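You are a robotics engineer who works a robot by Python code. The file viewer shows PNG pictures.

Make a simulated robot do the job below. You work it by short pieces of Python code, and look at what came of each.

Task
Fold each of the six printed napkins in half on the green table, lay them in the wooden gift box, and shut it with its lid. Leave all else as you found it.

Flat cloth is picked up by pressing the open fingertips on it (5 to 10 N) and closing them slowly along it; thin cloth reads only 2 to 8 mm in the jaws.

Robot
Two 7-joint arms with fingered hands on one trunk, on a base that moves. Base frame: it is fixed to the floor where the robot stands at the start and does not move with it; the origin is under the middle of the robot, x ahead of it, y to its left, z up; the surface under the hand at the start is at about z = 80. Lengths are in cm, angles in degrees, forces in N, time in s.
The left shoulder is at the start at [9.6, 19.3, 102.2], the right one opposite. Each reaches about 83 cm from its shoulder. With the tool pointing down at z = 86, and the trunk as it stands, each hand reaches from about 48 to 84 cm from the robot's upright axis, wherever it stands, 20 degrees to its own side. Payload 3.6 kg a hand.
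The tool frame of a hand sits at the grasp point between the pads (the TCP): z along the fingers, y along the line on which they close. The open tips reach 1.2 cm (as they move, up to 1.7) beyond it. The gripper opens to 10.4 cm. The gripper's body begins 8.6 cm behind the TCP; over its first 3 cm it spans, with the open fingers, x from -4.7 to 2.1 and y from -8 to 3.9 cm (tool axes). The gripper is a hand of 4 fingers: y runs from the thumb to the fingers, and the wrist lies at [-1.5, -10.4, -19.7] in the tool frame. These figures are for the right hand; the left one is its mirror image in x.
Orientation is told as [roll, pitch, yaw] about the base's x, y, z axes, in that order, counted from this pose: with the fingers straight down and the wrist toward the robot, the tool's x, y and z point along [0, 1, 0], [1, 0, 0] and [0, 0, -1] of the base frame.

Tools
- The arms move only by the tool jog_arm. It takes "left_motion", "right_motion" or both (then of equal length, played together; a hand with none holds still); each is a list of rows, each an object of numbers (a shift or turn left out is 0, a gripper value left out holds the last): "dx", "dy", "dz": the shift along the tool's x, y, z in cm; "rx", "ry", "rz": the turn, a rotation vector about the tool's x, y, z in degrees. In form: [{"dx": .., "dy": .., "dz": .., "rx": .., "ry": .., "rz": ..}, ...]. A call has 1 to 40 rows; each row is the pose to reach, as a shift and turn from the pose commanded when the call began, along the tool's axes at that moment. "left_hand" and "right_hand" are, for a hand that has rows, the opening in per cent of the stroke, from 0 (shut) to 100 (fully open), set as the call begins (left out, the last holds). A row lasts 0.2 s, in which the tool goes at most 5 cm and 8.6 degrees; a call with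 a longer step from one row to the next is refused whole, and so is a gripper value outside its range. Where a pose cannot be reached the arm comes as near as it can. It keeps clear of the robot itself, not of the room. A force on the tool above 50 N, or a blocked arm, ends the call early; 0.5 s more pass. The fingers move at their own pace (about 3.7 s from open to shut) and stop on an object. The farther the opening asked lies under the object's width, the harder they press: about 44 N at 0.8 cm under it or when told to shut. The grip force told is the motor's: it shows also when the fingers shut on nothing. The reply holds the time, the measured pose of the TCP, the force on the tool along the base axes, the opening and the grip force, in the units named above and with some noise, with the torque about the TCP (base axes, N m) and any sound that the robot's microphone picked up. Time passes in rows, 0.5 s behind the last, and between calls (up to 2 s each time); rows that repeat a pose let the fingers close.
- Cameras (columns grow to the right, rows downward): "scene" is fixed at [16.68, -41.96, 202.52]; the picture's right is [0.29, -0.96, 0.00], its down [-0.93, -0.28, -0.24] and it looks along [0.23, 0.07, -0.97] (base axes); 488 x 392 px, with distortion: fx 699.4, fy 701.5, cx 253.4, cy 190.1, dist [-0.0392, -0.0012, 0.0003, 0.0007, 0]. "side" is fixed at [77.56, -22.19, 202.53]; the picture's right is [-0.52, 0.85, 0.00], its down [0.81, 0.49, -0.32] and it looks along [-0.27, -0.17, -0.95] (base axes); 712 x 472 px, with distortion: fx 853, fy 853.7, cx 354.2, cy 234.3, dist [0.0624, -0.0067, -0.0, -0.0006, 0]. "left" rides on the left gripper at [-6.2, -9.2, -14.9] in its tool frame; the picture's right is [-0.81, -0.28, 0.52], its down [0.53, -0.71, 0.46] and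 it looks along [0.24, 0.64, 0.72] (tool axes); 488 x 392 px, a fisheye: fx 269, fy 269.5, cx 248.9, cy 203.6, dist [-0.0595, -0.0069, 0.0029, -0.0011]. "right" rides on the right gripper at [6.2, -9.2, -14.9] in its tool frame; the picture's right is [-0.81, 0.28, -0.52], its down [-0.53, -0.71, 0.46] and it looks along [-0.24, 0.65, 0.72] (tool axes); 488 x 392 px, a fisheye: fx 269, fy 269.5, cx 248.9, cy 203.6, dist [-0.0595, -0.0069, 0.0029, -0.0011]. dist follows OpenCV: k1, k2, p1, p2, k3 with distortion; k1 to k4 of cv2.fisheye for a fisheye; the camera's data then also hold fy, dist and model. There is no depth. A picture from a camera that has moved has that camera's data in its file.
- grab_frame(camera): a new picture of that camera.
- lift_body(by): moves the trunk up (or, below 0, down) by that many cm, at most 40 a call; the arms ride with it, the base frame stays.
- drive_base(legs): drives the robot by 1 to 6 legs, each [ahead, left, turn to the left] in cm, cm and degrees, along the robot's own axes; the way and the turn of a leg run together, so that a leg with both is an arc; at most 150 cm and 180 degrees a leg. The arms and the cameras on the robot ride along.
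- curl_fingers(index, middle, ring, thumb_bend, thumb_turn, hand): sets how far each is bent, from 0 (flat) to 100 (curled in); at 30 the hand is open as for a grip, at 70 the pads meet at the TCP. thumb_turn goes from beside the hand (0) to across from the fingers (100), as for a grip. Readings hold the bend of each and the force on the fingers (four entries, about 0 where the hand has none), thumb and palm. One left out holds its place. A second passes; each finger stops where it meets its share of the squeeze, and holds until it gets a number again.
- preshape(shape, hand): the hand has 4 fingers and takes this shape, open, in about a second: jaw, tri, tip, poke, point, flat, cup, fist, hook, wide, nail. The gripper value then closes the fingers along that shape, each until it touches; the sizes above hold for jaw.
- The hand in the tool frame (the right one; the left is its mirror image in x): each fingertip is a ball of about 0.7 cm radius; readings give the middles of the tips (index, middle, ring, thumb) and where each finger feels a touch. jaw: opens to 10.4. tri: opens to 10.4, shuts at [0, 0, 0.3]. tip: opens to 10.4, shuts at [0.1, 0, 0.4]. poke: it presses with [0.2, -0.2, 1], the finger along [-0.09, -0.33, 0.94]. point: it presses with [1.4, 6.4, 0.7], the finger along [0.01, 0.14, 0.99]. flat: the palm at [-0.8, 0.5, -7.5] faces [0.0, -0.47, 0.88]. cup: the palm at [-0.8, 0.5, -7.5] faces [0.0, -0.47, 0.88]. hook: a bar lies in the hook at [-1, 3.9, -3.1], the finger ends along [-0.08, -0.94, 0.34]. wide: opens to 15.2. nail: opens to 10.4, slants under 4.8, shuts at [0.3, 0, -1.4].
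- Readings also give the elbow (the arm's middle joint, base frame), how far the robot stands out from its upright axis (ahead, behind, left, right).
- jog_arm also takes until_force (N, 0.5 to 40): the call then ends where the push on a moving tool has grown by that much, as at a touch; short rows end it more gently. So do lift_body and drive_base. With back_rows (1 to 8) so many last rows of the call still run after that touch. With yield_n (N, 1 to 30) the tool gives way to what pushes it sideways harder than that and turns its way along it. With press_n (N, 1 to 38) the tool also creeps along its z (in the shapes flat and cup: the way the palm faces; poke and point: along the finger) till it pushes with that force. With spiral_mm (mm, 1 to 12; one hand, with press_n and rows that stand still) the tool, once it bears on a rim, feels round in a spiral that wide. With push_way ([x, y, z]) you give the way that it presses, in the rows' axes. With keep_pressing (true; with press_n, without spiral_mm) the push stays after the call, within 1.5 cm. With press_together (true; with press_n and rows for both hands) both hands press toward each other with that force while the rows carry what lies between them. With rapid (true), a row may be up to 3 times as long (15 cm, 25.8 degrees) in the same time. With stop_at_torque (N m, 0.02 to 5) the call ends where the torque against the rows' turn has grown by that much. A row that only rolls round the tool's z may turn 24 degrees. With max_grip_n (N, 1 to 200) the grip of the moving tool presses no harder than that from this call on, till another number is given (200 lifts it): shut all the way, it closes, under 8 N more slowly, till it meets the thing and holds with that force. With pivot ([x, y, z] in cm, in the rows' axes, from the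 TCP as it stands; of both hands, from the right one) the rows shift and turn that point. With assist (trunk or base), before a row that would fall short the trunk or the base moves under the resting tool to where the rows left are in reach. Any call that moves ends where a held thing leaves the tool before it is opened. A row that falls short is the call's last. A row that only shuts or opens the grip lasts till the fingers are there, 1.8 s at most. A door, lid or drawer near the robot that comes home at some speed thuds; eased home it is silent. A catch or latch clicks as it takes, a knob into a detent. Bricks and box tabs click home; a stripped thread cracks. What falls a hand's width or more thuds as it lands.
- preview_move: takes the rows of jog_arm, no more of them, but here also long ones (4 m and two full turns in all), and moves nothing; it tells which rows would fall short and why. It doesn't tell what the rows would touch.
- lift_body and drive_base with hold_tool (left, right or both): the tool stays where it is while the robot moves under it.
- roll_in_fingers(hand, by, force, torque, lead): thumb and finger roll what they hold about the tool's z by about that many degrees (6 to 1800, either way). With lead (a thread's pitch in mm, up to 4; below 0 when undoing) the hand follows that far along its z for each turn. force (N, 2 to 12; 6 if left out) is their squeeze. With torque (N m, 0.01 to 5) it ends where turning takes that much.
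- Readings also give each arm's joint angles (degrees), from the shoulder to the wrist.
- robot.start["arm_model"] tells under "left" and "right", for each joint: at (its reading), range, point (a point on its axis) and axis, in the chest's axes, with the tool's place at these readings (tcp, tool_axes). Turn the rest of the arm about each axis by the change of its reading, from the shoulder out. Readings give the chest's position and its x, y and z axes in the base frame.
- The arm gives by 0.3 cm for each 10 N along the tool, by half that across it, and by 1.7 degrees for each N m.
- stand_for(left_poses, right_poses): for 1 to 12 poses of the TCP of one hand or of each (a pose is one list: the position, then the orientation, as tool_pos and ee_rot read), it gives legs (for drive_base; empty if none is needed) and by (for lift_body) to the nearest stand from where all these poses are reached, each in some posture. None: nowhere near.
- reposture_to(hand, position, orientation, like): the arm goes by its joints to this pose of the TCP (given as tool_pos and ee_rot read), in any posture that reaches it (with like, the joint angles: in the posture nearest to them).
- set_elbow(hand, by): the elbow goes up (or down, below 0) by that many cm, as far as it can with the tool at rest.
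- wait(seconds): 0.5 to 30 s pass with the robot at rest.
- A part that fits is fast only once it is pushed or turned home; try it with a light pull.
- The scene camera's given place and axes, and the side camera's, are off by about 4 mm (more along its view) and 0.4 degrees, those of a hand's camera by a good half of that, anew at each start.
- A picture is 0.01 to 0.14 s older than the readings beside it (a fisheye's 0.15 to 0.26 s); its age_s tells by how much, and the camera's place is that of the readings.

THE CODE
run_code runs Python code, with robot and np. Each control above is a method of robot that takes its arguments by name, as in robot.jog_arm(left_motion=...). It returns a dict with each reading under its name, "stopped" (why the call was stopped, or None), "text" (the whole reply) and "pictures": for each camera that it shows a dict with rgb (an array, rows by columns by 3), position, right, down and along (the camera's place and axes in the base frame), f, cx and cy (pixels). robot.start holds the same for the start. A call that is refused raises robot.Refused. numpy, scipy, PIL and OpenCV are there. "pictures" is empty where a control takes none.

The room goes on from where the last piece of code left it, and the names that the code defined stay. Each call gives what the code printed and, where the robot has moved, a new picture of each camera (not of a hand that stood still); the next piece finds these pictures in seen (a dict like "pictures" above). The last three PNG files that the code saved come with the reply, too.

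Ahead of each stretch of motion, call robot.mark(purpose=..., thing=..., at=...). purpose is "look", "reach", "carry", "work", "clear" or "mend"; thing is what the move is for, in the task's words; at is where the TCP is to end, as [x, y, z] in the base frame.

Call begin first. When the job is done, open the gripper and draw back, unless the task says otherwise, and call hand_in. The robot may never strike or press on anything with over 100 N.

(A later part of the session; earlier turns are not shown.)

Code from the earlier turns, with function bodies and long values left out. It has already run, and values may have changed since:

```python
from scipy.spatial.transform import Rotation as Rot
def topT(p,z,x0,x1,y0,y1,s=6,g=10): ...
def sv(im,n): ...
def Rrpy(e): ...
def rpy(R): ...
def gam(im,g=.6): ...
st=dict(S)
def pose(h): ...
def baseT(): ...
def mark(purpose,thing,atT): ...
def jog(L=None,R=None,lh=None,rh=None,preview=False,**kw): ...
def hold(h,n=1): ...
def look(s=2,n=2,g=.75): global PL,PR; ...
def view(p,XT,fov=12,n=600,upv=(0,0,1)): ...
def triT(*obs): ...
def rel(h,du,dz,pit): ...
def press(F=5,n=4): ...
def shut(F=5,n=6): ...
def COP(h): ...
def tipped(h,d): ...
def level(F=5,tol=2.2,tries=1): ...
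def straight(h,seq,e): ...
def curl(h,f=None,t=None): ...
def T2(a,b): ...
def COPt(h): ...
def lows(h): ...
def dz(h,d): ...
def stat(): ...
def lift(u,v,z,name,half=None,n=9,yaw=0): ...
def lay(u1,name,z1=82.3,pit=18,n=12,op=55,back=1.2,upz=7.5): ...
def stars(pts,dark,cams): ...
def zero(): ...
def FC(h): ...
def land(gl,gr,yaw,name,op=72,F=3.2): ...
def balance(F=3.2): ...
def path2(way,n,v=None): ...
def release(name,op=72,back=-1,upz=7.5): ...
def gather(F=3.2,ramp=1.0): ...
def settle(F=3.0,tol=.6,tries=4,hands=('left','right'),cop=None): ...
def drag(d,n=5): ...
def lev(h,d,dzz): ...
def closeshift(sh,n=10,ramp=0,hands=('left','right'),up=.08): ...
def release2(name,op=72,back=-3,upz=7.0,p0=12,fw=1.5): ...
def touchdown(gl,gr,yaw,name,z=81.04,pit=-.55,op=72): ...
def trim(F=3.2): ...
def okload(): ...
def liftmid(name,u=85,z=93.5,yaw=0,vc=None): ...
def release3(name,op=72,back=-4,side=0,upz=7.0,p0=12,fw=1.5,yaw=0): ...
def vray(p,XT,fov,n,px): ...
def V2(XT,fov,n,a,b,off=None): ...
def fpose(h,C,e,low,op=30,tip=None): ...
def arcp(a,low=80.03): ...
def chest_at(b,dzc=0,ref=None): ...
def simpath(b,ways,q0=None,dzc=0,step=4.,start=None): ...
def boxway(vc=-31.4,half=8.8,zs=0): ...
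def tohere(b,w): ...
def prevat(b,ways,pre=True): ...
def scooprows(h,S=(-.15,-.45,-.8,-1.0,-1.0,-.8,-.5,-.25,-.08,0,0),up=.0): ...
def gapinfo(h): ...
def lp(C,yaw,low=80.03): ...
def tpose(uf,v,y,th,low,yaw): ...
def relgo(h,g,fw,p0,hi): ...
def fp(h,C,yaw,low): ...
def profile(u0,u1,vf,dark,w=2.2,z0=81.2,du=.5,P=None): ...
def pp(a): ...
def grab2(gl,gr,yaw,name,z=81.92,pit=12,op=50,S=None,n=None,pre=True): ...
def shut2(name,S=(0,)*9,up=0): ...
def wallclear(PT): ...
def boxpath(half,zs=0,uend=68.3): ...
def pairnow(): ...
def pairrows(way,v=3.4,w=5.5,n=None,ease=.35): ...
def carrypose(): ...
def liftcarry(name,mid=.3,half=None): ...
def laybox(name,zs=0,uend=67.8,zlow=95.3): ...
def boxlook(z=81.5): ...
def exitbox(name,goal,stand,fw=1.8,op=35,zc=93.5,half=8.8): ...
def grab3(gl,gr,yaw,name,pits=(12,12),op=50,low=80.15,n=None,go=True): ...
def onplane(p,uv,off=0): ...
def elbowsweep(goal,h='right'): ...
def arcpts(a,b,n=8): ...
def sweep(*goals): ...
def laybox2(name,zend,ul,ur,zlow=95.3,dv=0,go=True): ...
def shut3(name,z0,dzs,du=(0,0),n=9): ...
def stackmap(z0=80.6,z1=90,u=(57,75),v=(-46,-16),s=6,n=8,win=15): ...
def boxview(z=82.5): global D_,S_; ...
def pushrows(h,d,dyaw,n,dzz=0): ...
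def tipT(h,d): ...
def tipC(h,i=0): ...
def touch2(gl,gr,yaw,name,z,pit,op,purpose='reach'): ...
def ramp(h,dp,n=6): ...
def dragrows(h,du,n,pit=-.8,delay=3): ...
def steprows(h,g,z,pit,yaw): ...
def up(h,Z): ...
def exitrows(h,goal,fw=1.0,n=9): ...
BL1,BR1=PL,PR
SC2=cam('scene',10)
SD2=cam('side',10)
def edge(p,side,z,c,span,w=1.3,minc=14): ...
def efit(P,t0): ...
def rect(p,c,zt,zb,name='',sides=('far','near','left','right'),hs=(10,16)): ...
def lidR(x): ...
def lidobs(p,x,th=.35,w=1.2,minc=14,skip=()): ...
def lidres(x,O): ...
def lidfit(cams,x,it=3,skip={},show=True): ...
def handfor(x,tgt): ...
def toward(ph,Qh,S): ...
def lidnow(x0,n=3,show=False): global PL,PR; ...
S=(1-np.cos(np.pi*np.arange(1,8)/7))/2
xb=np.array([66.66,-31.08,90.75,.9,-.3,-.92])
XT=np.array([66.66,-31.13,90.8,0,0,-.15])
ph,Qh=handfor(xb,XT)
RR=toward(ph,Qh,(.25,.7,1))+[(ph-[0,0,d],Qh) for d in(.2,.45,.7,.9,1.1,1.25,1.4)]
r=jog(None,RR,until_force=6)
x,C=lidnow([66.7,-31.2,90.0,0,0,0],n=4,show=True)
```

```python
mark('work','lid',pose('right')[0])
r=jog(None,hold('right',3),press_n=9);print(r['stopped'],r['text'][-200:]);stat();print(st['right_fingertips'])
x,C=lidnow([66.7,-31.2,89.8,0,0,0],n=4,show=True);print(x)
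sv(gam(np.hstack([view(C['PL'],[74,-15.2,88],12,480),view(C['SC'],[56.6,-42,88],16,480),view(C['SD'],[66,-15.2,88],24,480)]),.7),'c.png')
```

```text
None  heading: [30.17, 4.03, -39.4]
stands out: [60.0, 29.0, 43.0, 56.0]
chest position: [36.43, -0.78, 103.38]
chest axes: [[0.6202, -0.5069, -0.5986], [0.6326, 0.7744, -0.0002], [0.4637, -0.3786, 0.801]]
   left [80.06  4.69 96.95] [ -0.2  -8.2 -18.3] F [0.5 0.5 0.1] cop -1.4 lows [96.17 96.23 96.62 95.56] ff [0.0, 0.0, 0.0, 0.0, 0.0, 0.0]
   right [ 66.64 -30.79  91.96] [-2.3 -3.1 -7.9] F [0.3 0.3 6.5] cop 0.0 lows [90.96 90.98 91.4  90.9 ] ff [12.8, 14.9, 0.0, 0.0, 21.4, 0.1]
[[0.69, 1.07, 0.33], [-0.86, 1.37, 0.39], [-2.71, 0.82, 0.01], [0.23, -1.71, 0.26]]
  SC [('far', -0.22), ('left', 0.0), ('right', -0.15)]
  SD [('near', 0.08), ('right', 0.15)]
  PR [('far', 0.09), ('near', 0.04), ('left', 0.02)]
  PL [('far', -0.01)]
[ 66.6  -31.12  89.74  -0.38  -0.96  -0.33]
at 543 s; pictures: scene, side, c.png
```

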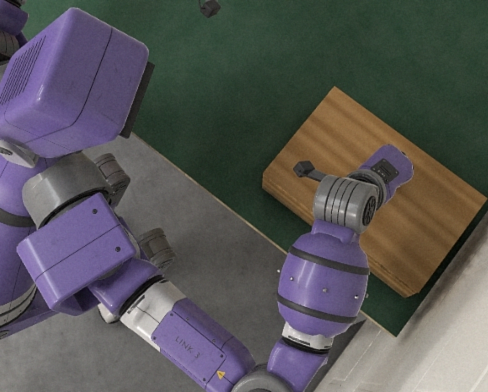

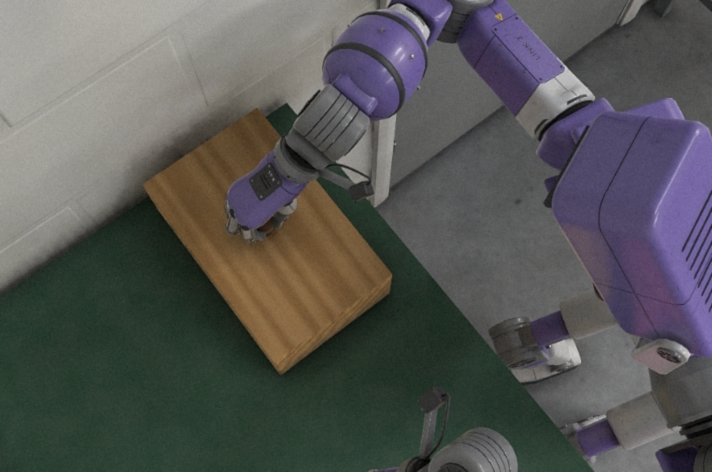

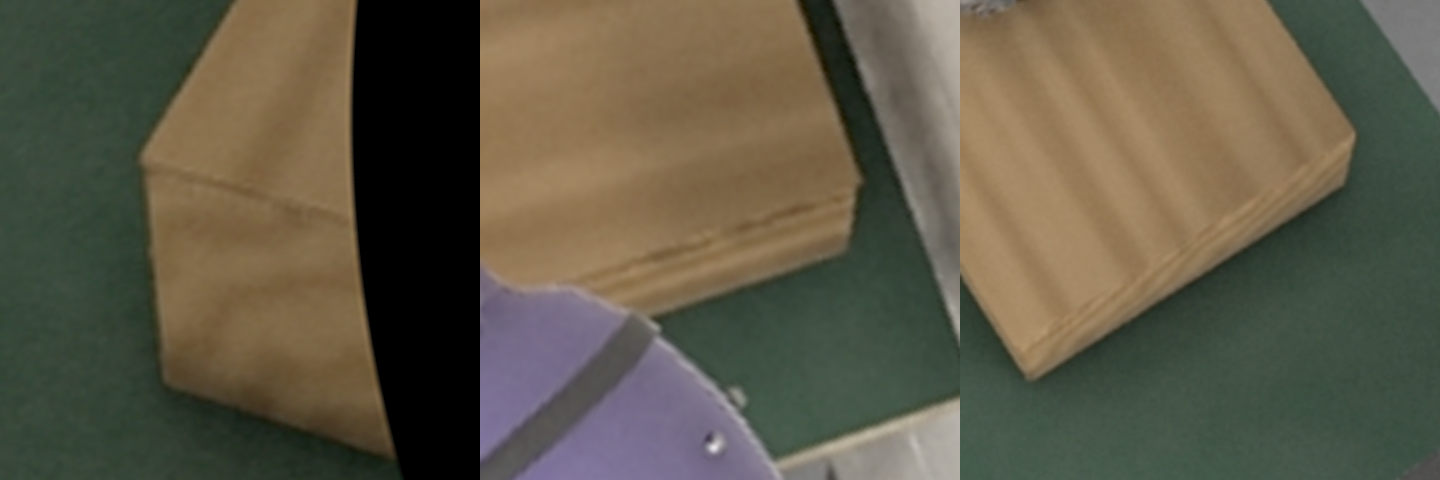

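```python
p,Q=pose('right');pl,Ql=pose('left')
g=np.array([68,-22,106.]);Qe=Rrpy([0,-10,-22]);w=Rot.from_matrix(Qe@Q.T).as_rotvec()
RR=[(p+[0,0,d],Q) for d in(.1,.15,.15,.2,.6,1.8,3.8)]
for s,z in((.08,6.2),(.25,8.6),(.5,10.8),(.75,12.5),(.92,13.6),(1,14)): RR.append((np.r_[p[:2]+(g[:2]-p[:2])*s,p[2]+z],Rot.from_rotvec(w*s).as_matrix()@Q))
n=len(RR);S=(1-np.cos(np.pi*np.arange(1,n+1)/n))/2
LL=[(pl+np.array([-1,4,8.])*s,Ql) for s in S]
t=jog(LL,RR,preview=True)['text'];print(t[:100])
o=simpath(baseT(),{'right':[np.r_[q,rpy(Qq)] for q,Qq in RR]})['right'];wc=wallclear(o['PT']);print('wall',wc,o['mg'])
if t.startswith('every') and wc>2:
    mark('clear','lid',g)
    r=jog(LL,RR,lh=100,rh=100);print(r['stopped']);stat();print(st['left_opening'],st['right_opening'])
    look(n=6);x,C=lidnow([66.7,-31.2,89.8,0,0,0],n=6,show=True);print(x)
    sv(gam(np.hstack([view(C['PR'],[57,-38,88],24,600),view(C['PR'],[60,-18,88],24,600),view(C['SC'],[56.6,-38,88],24,600)]),.7),'c.png')
```

```text
every row is in reach
left fingertips at the last pose, as now bent (base frame): [[78.5, -22.4, 104
wall 4.0 17.136756022136723
None
   left [ 79.06   8.63 104.94] [ -0.2  -8.2 -18.3] F [-0.   0.1  0. ] cop 0.7 lows [104.76 104.74 104.93 103.26] ff [0.0, 0.1, 0.0, 0.0, 0.0, 0.1]
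   right [ 68.1  -22.03 105.5 ] [ -0.3  -9.7 -22. ] F [ 0.3 -0.1  0. ] cop -1.4 lows [105.51 105.39 105.85 103.72] ff [0.1, 0.1, 0.0, 0.1, 0.0, 0.1]
9.77 9.57
  SC [('far', -0.26), ('right', 0.04)]
  SD [('near', 0.2), ('right', 0.07)]
  PR [('far', 0.14), ('left', -0.35)]
  PL [('far', -0.05)]
[ 66.65 -30.86  90.15  -1.61   1.79  -0.66]
at 546 s; pictures: scene, right, left, side, a.png, c.png
```

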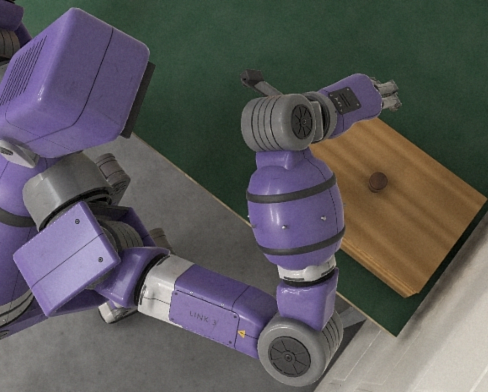

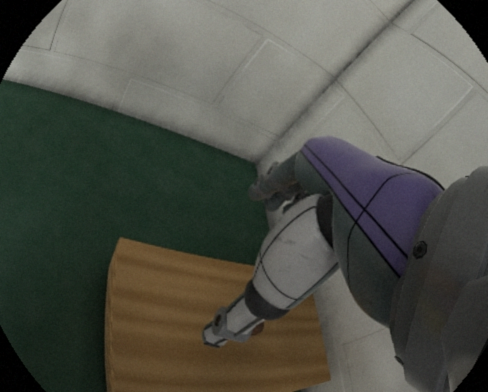

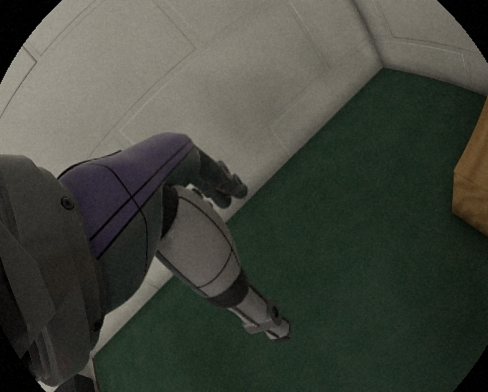

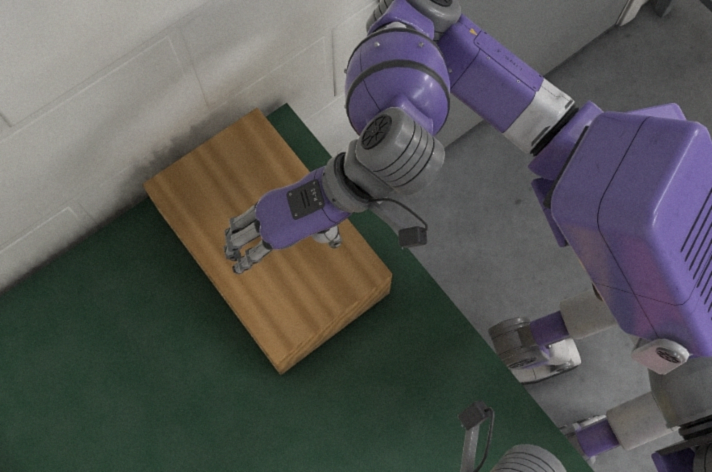

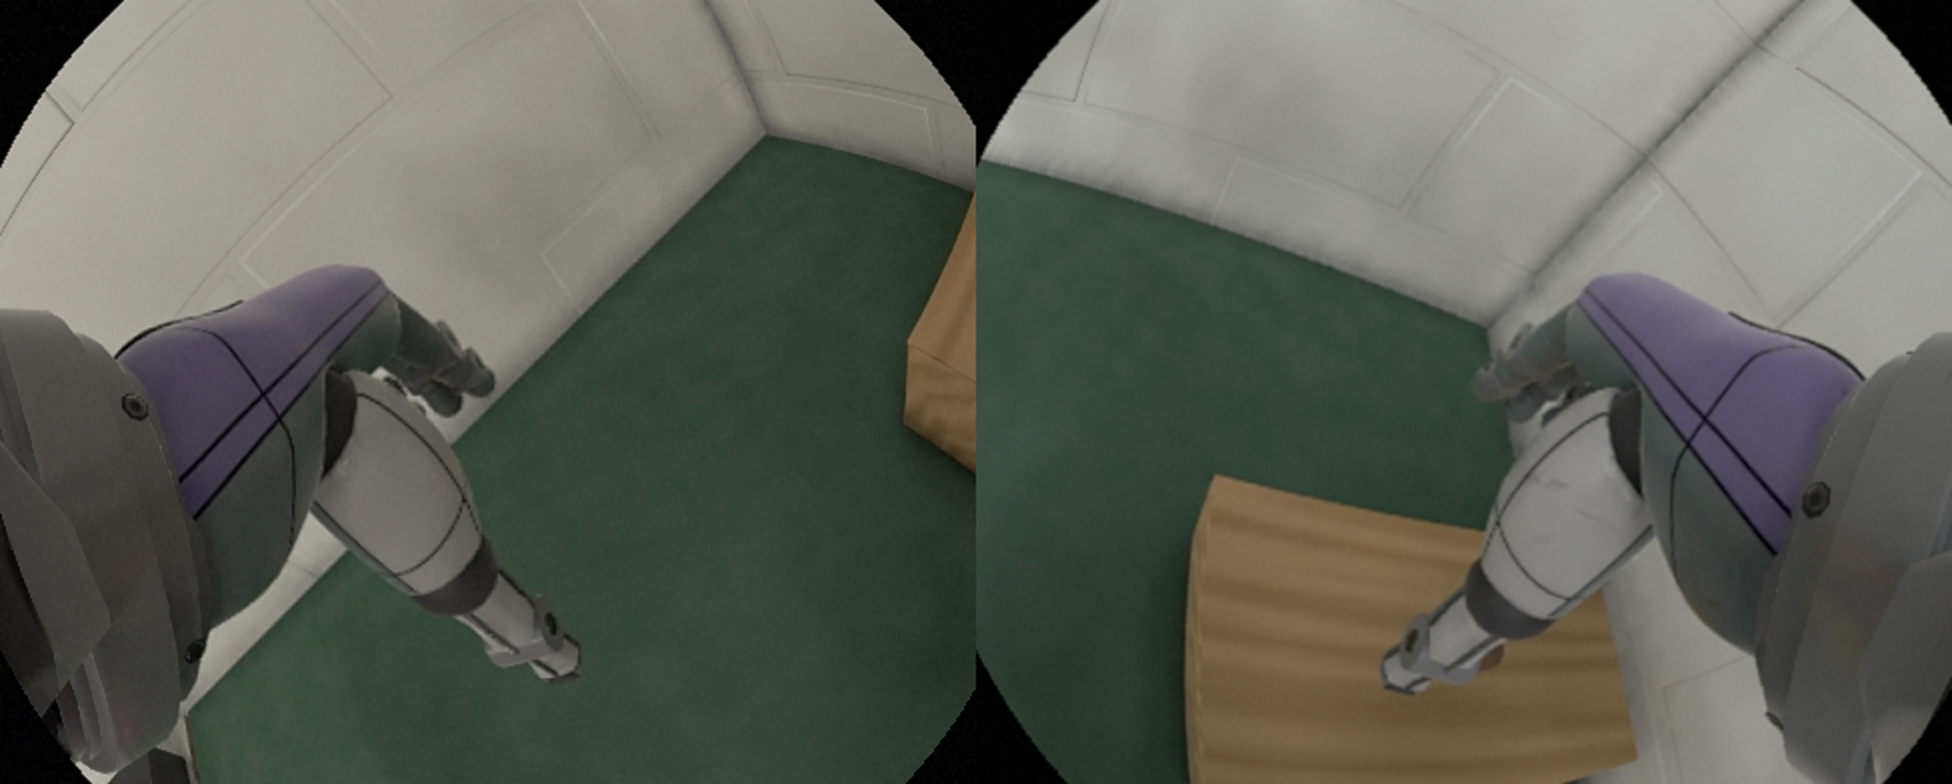

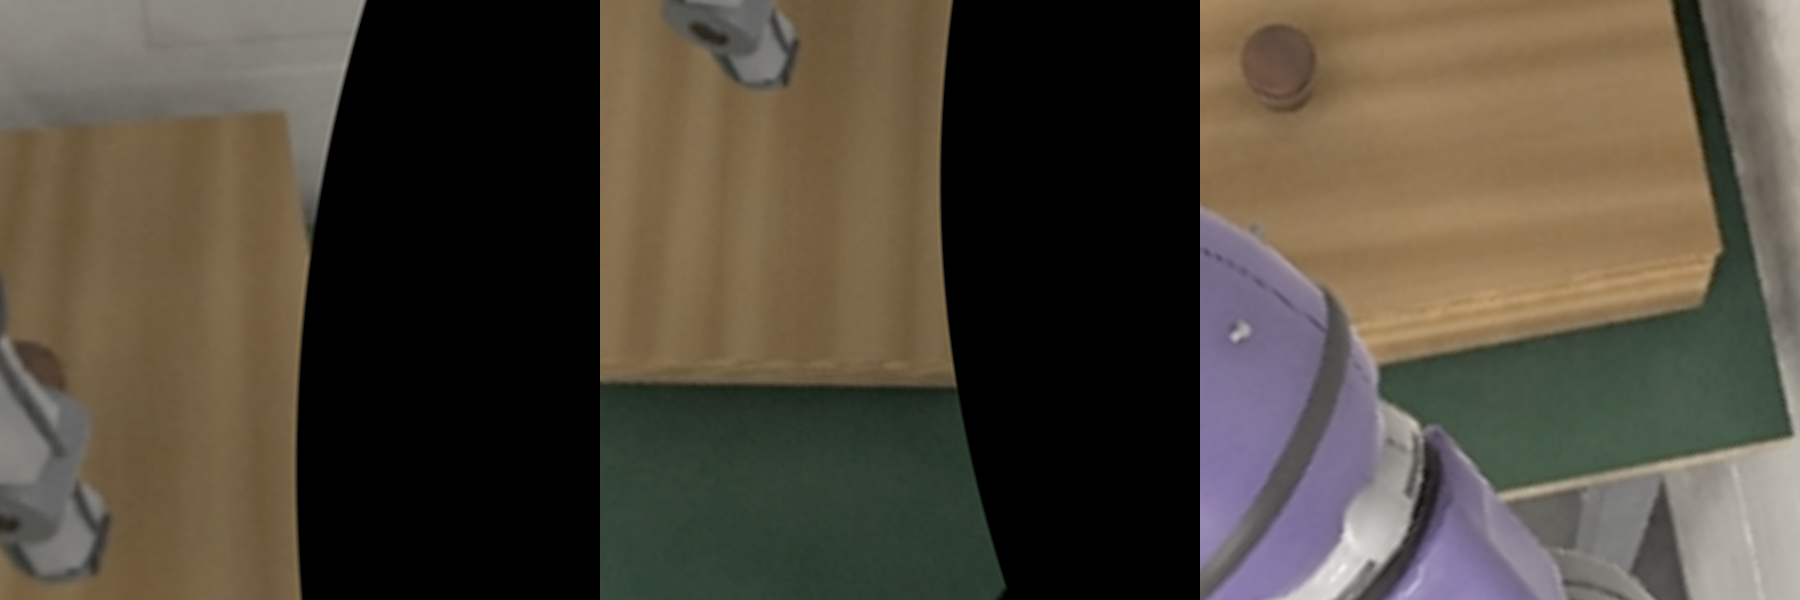

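```python
for z in(89.75,90.55):
    print('lid top assumed',z)
    for n in('SC','SD','PR','PL'): rect(C[n],(66.6,-31.1),z,80,n)
print('open box rim');rect(SC2,(66.4,-31.2),89.4,80,'SC');rect(SD2,(66.4,-31.2),89.4,80,'SD');rect(BR1,(66.4,-31.2),89.4,80,'BR1')
sv(gam(np.hstack([topT(C[k],89.75,52,81,-51,-11,20,5) for k in('SC','SD')]),.8),'c.png')
```

```text
lid top assumed 89.75
SC: farT 76.49 yaw -0.29 n43 sd0.01| nearB 56.66 yaw -0.44 n26 sd0.02| rightT -47.00 yaw -0.33 n32 sd0.01| 
SD: farB 76.70 yaw 0.13 n54 sd0.02| nearT 56.65 yaw -0.22 n41 sd0.01| leftB -15.22 yaw -0.19 n33 sd0.02| rightT -47.33 yaw -0.03 n33 sd0.02| 
PR: farT 76.82 yaw -0.04 n39 sd0.02| leftB -15.26 yaw -0.07 n35 sd0.02| 
PL: farT 76.59 yaw -0.32 n24 sd0.01| leftB -15.40 yaw -0.01 n11 sd0.01| 
lid top assumed 90.55
SC: farT 76.16 yaw -0.29 n42 sd0.01| nearB 56.66 yaw -0.44 n26 sd0.02| rightT -46.90 yaw -0.31 n31 sd0.01| 
SD: farB 76.70 yaw 0.13 n54 sd0.02| nearT 56.81 yaw -0.20 n42 sd0.02| leftB -15.22 yaw -0.19 n33 sd0.02| rightT -46.95 yaw 0.04 n34 sd0.03| 
PR: farT 76.36 yaw -0.07 n37 sd0.01| leftB -15.26 yaw -0.07 n35 sd0.02| 
PL: farT 76.29 yaw -0.36 n24 sd0.01| leftB -15.40 yaw -0.01 n11 sd0.01| 
open box rim
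SC: farT 76.40 yaw -0.15 n27 sd0.02| nearB 56.65 yaw -0.41 n33 sd0.02| leftT -15.03 yaw -0.20 n33 sd0.02| rightT -46.81 yaw -0.25 n32 sd0.02| 
SD: farB 76.77 yaw -0.16 n35 sd0.02| nearT 56.61 yaw -0.11 n36 sd0.02| leftB -15.22 yaw -0.13 n35 sd0.02| rightT -47.08 yaw 0.19 n35 sd0.04| 
BR1: rightT -47.10 yaw 1.73 n14 sd0.05|
at 546 s; pictures: c.png
```

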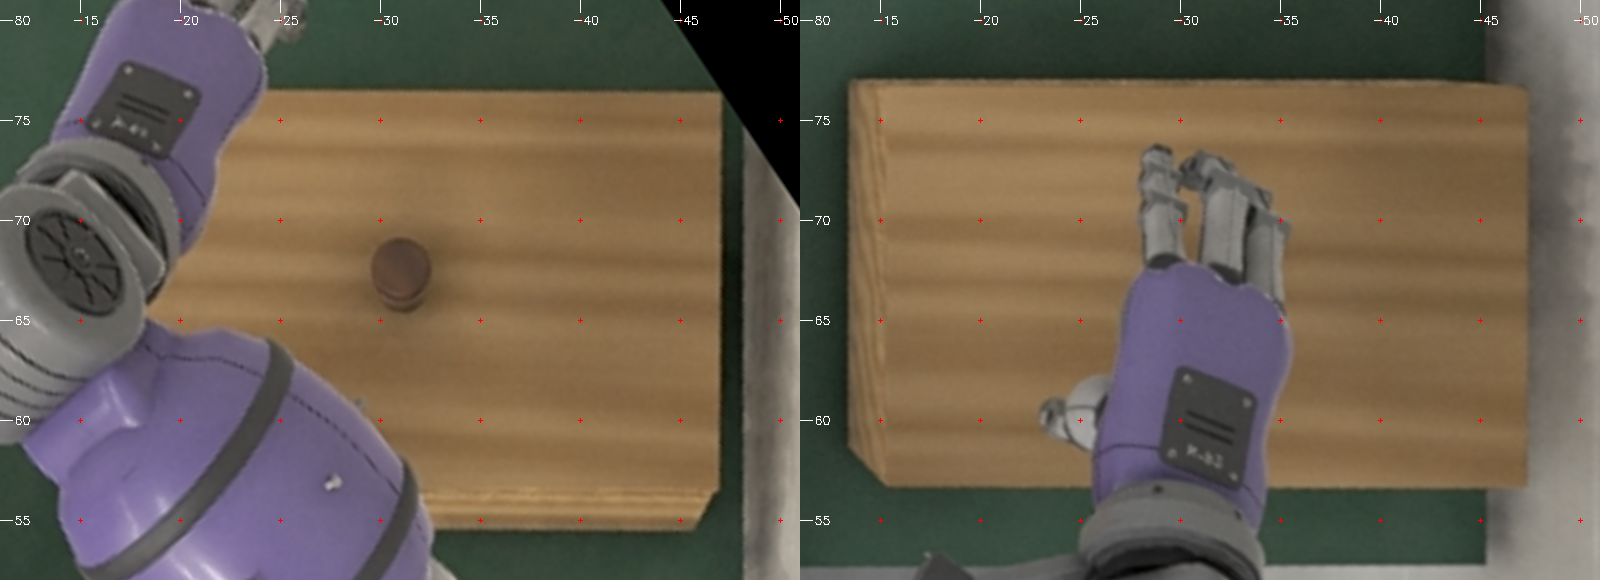

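Request:
hand_in()

```text
Handed in.
```

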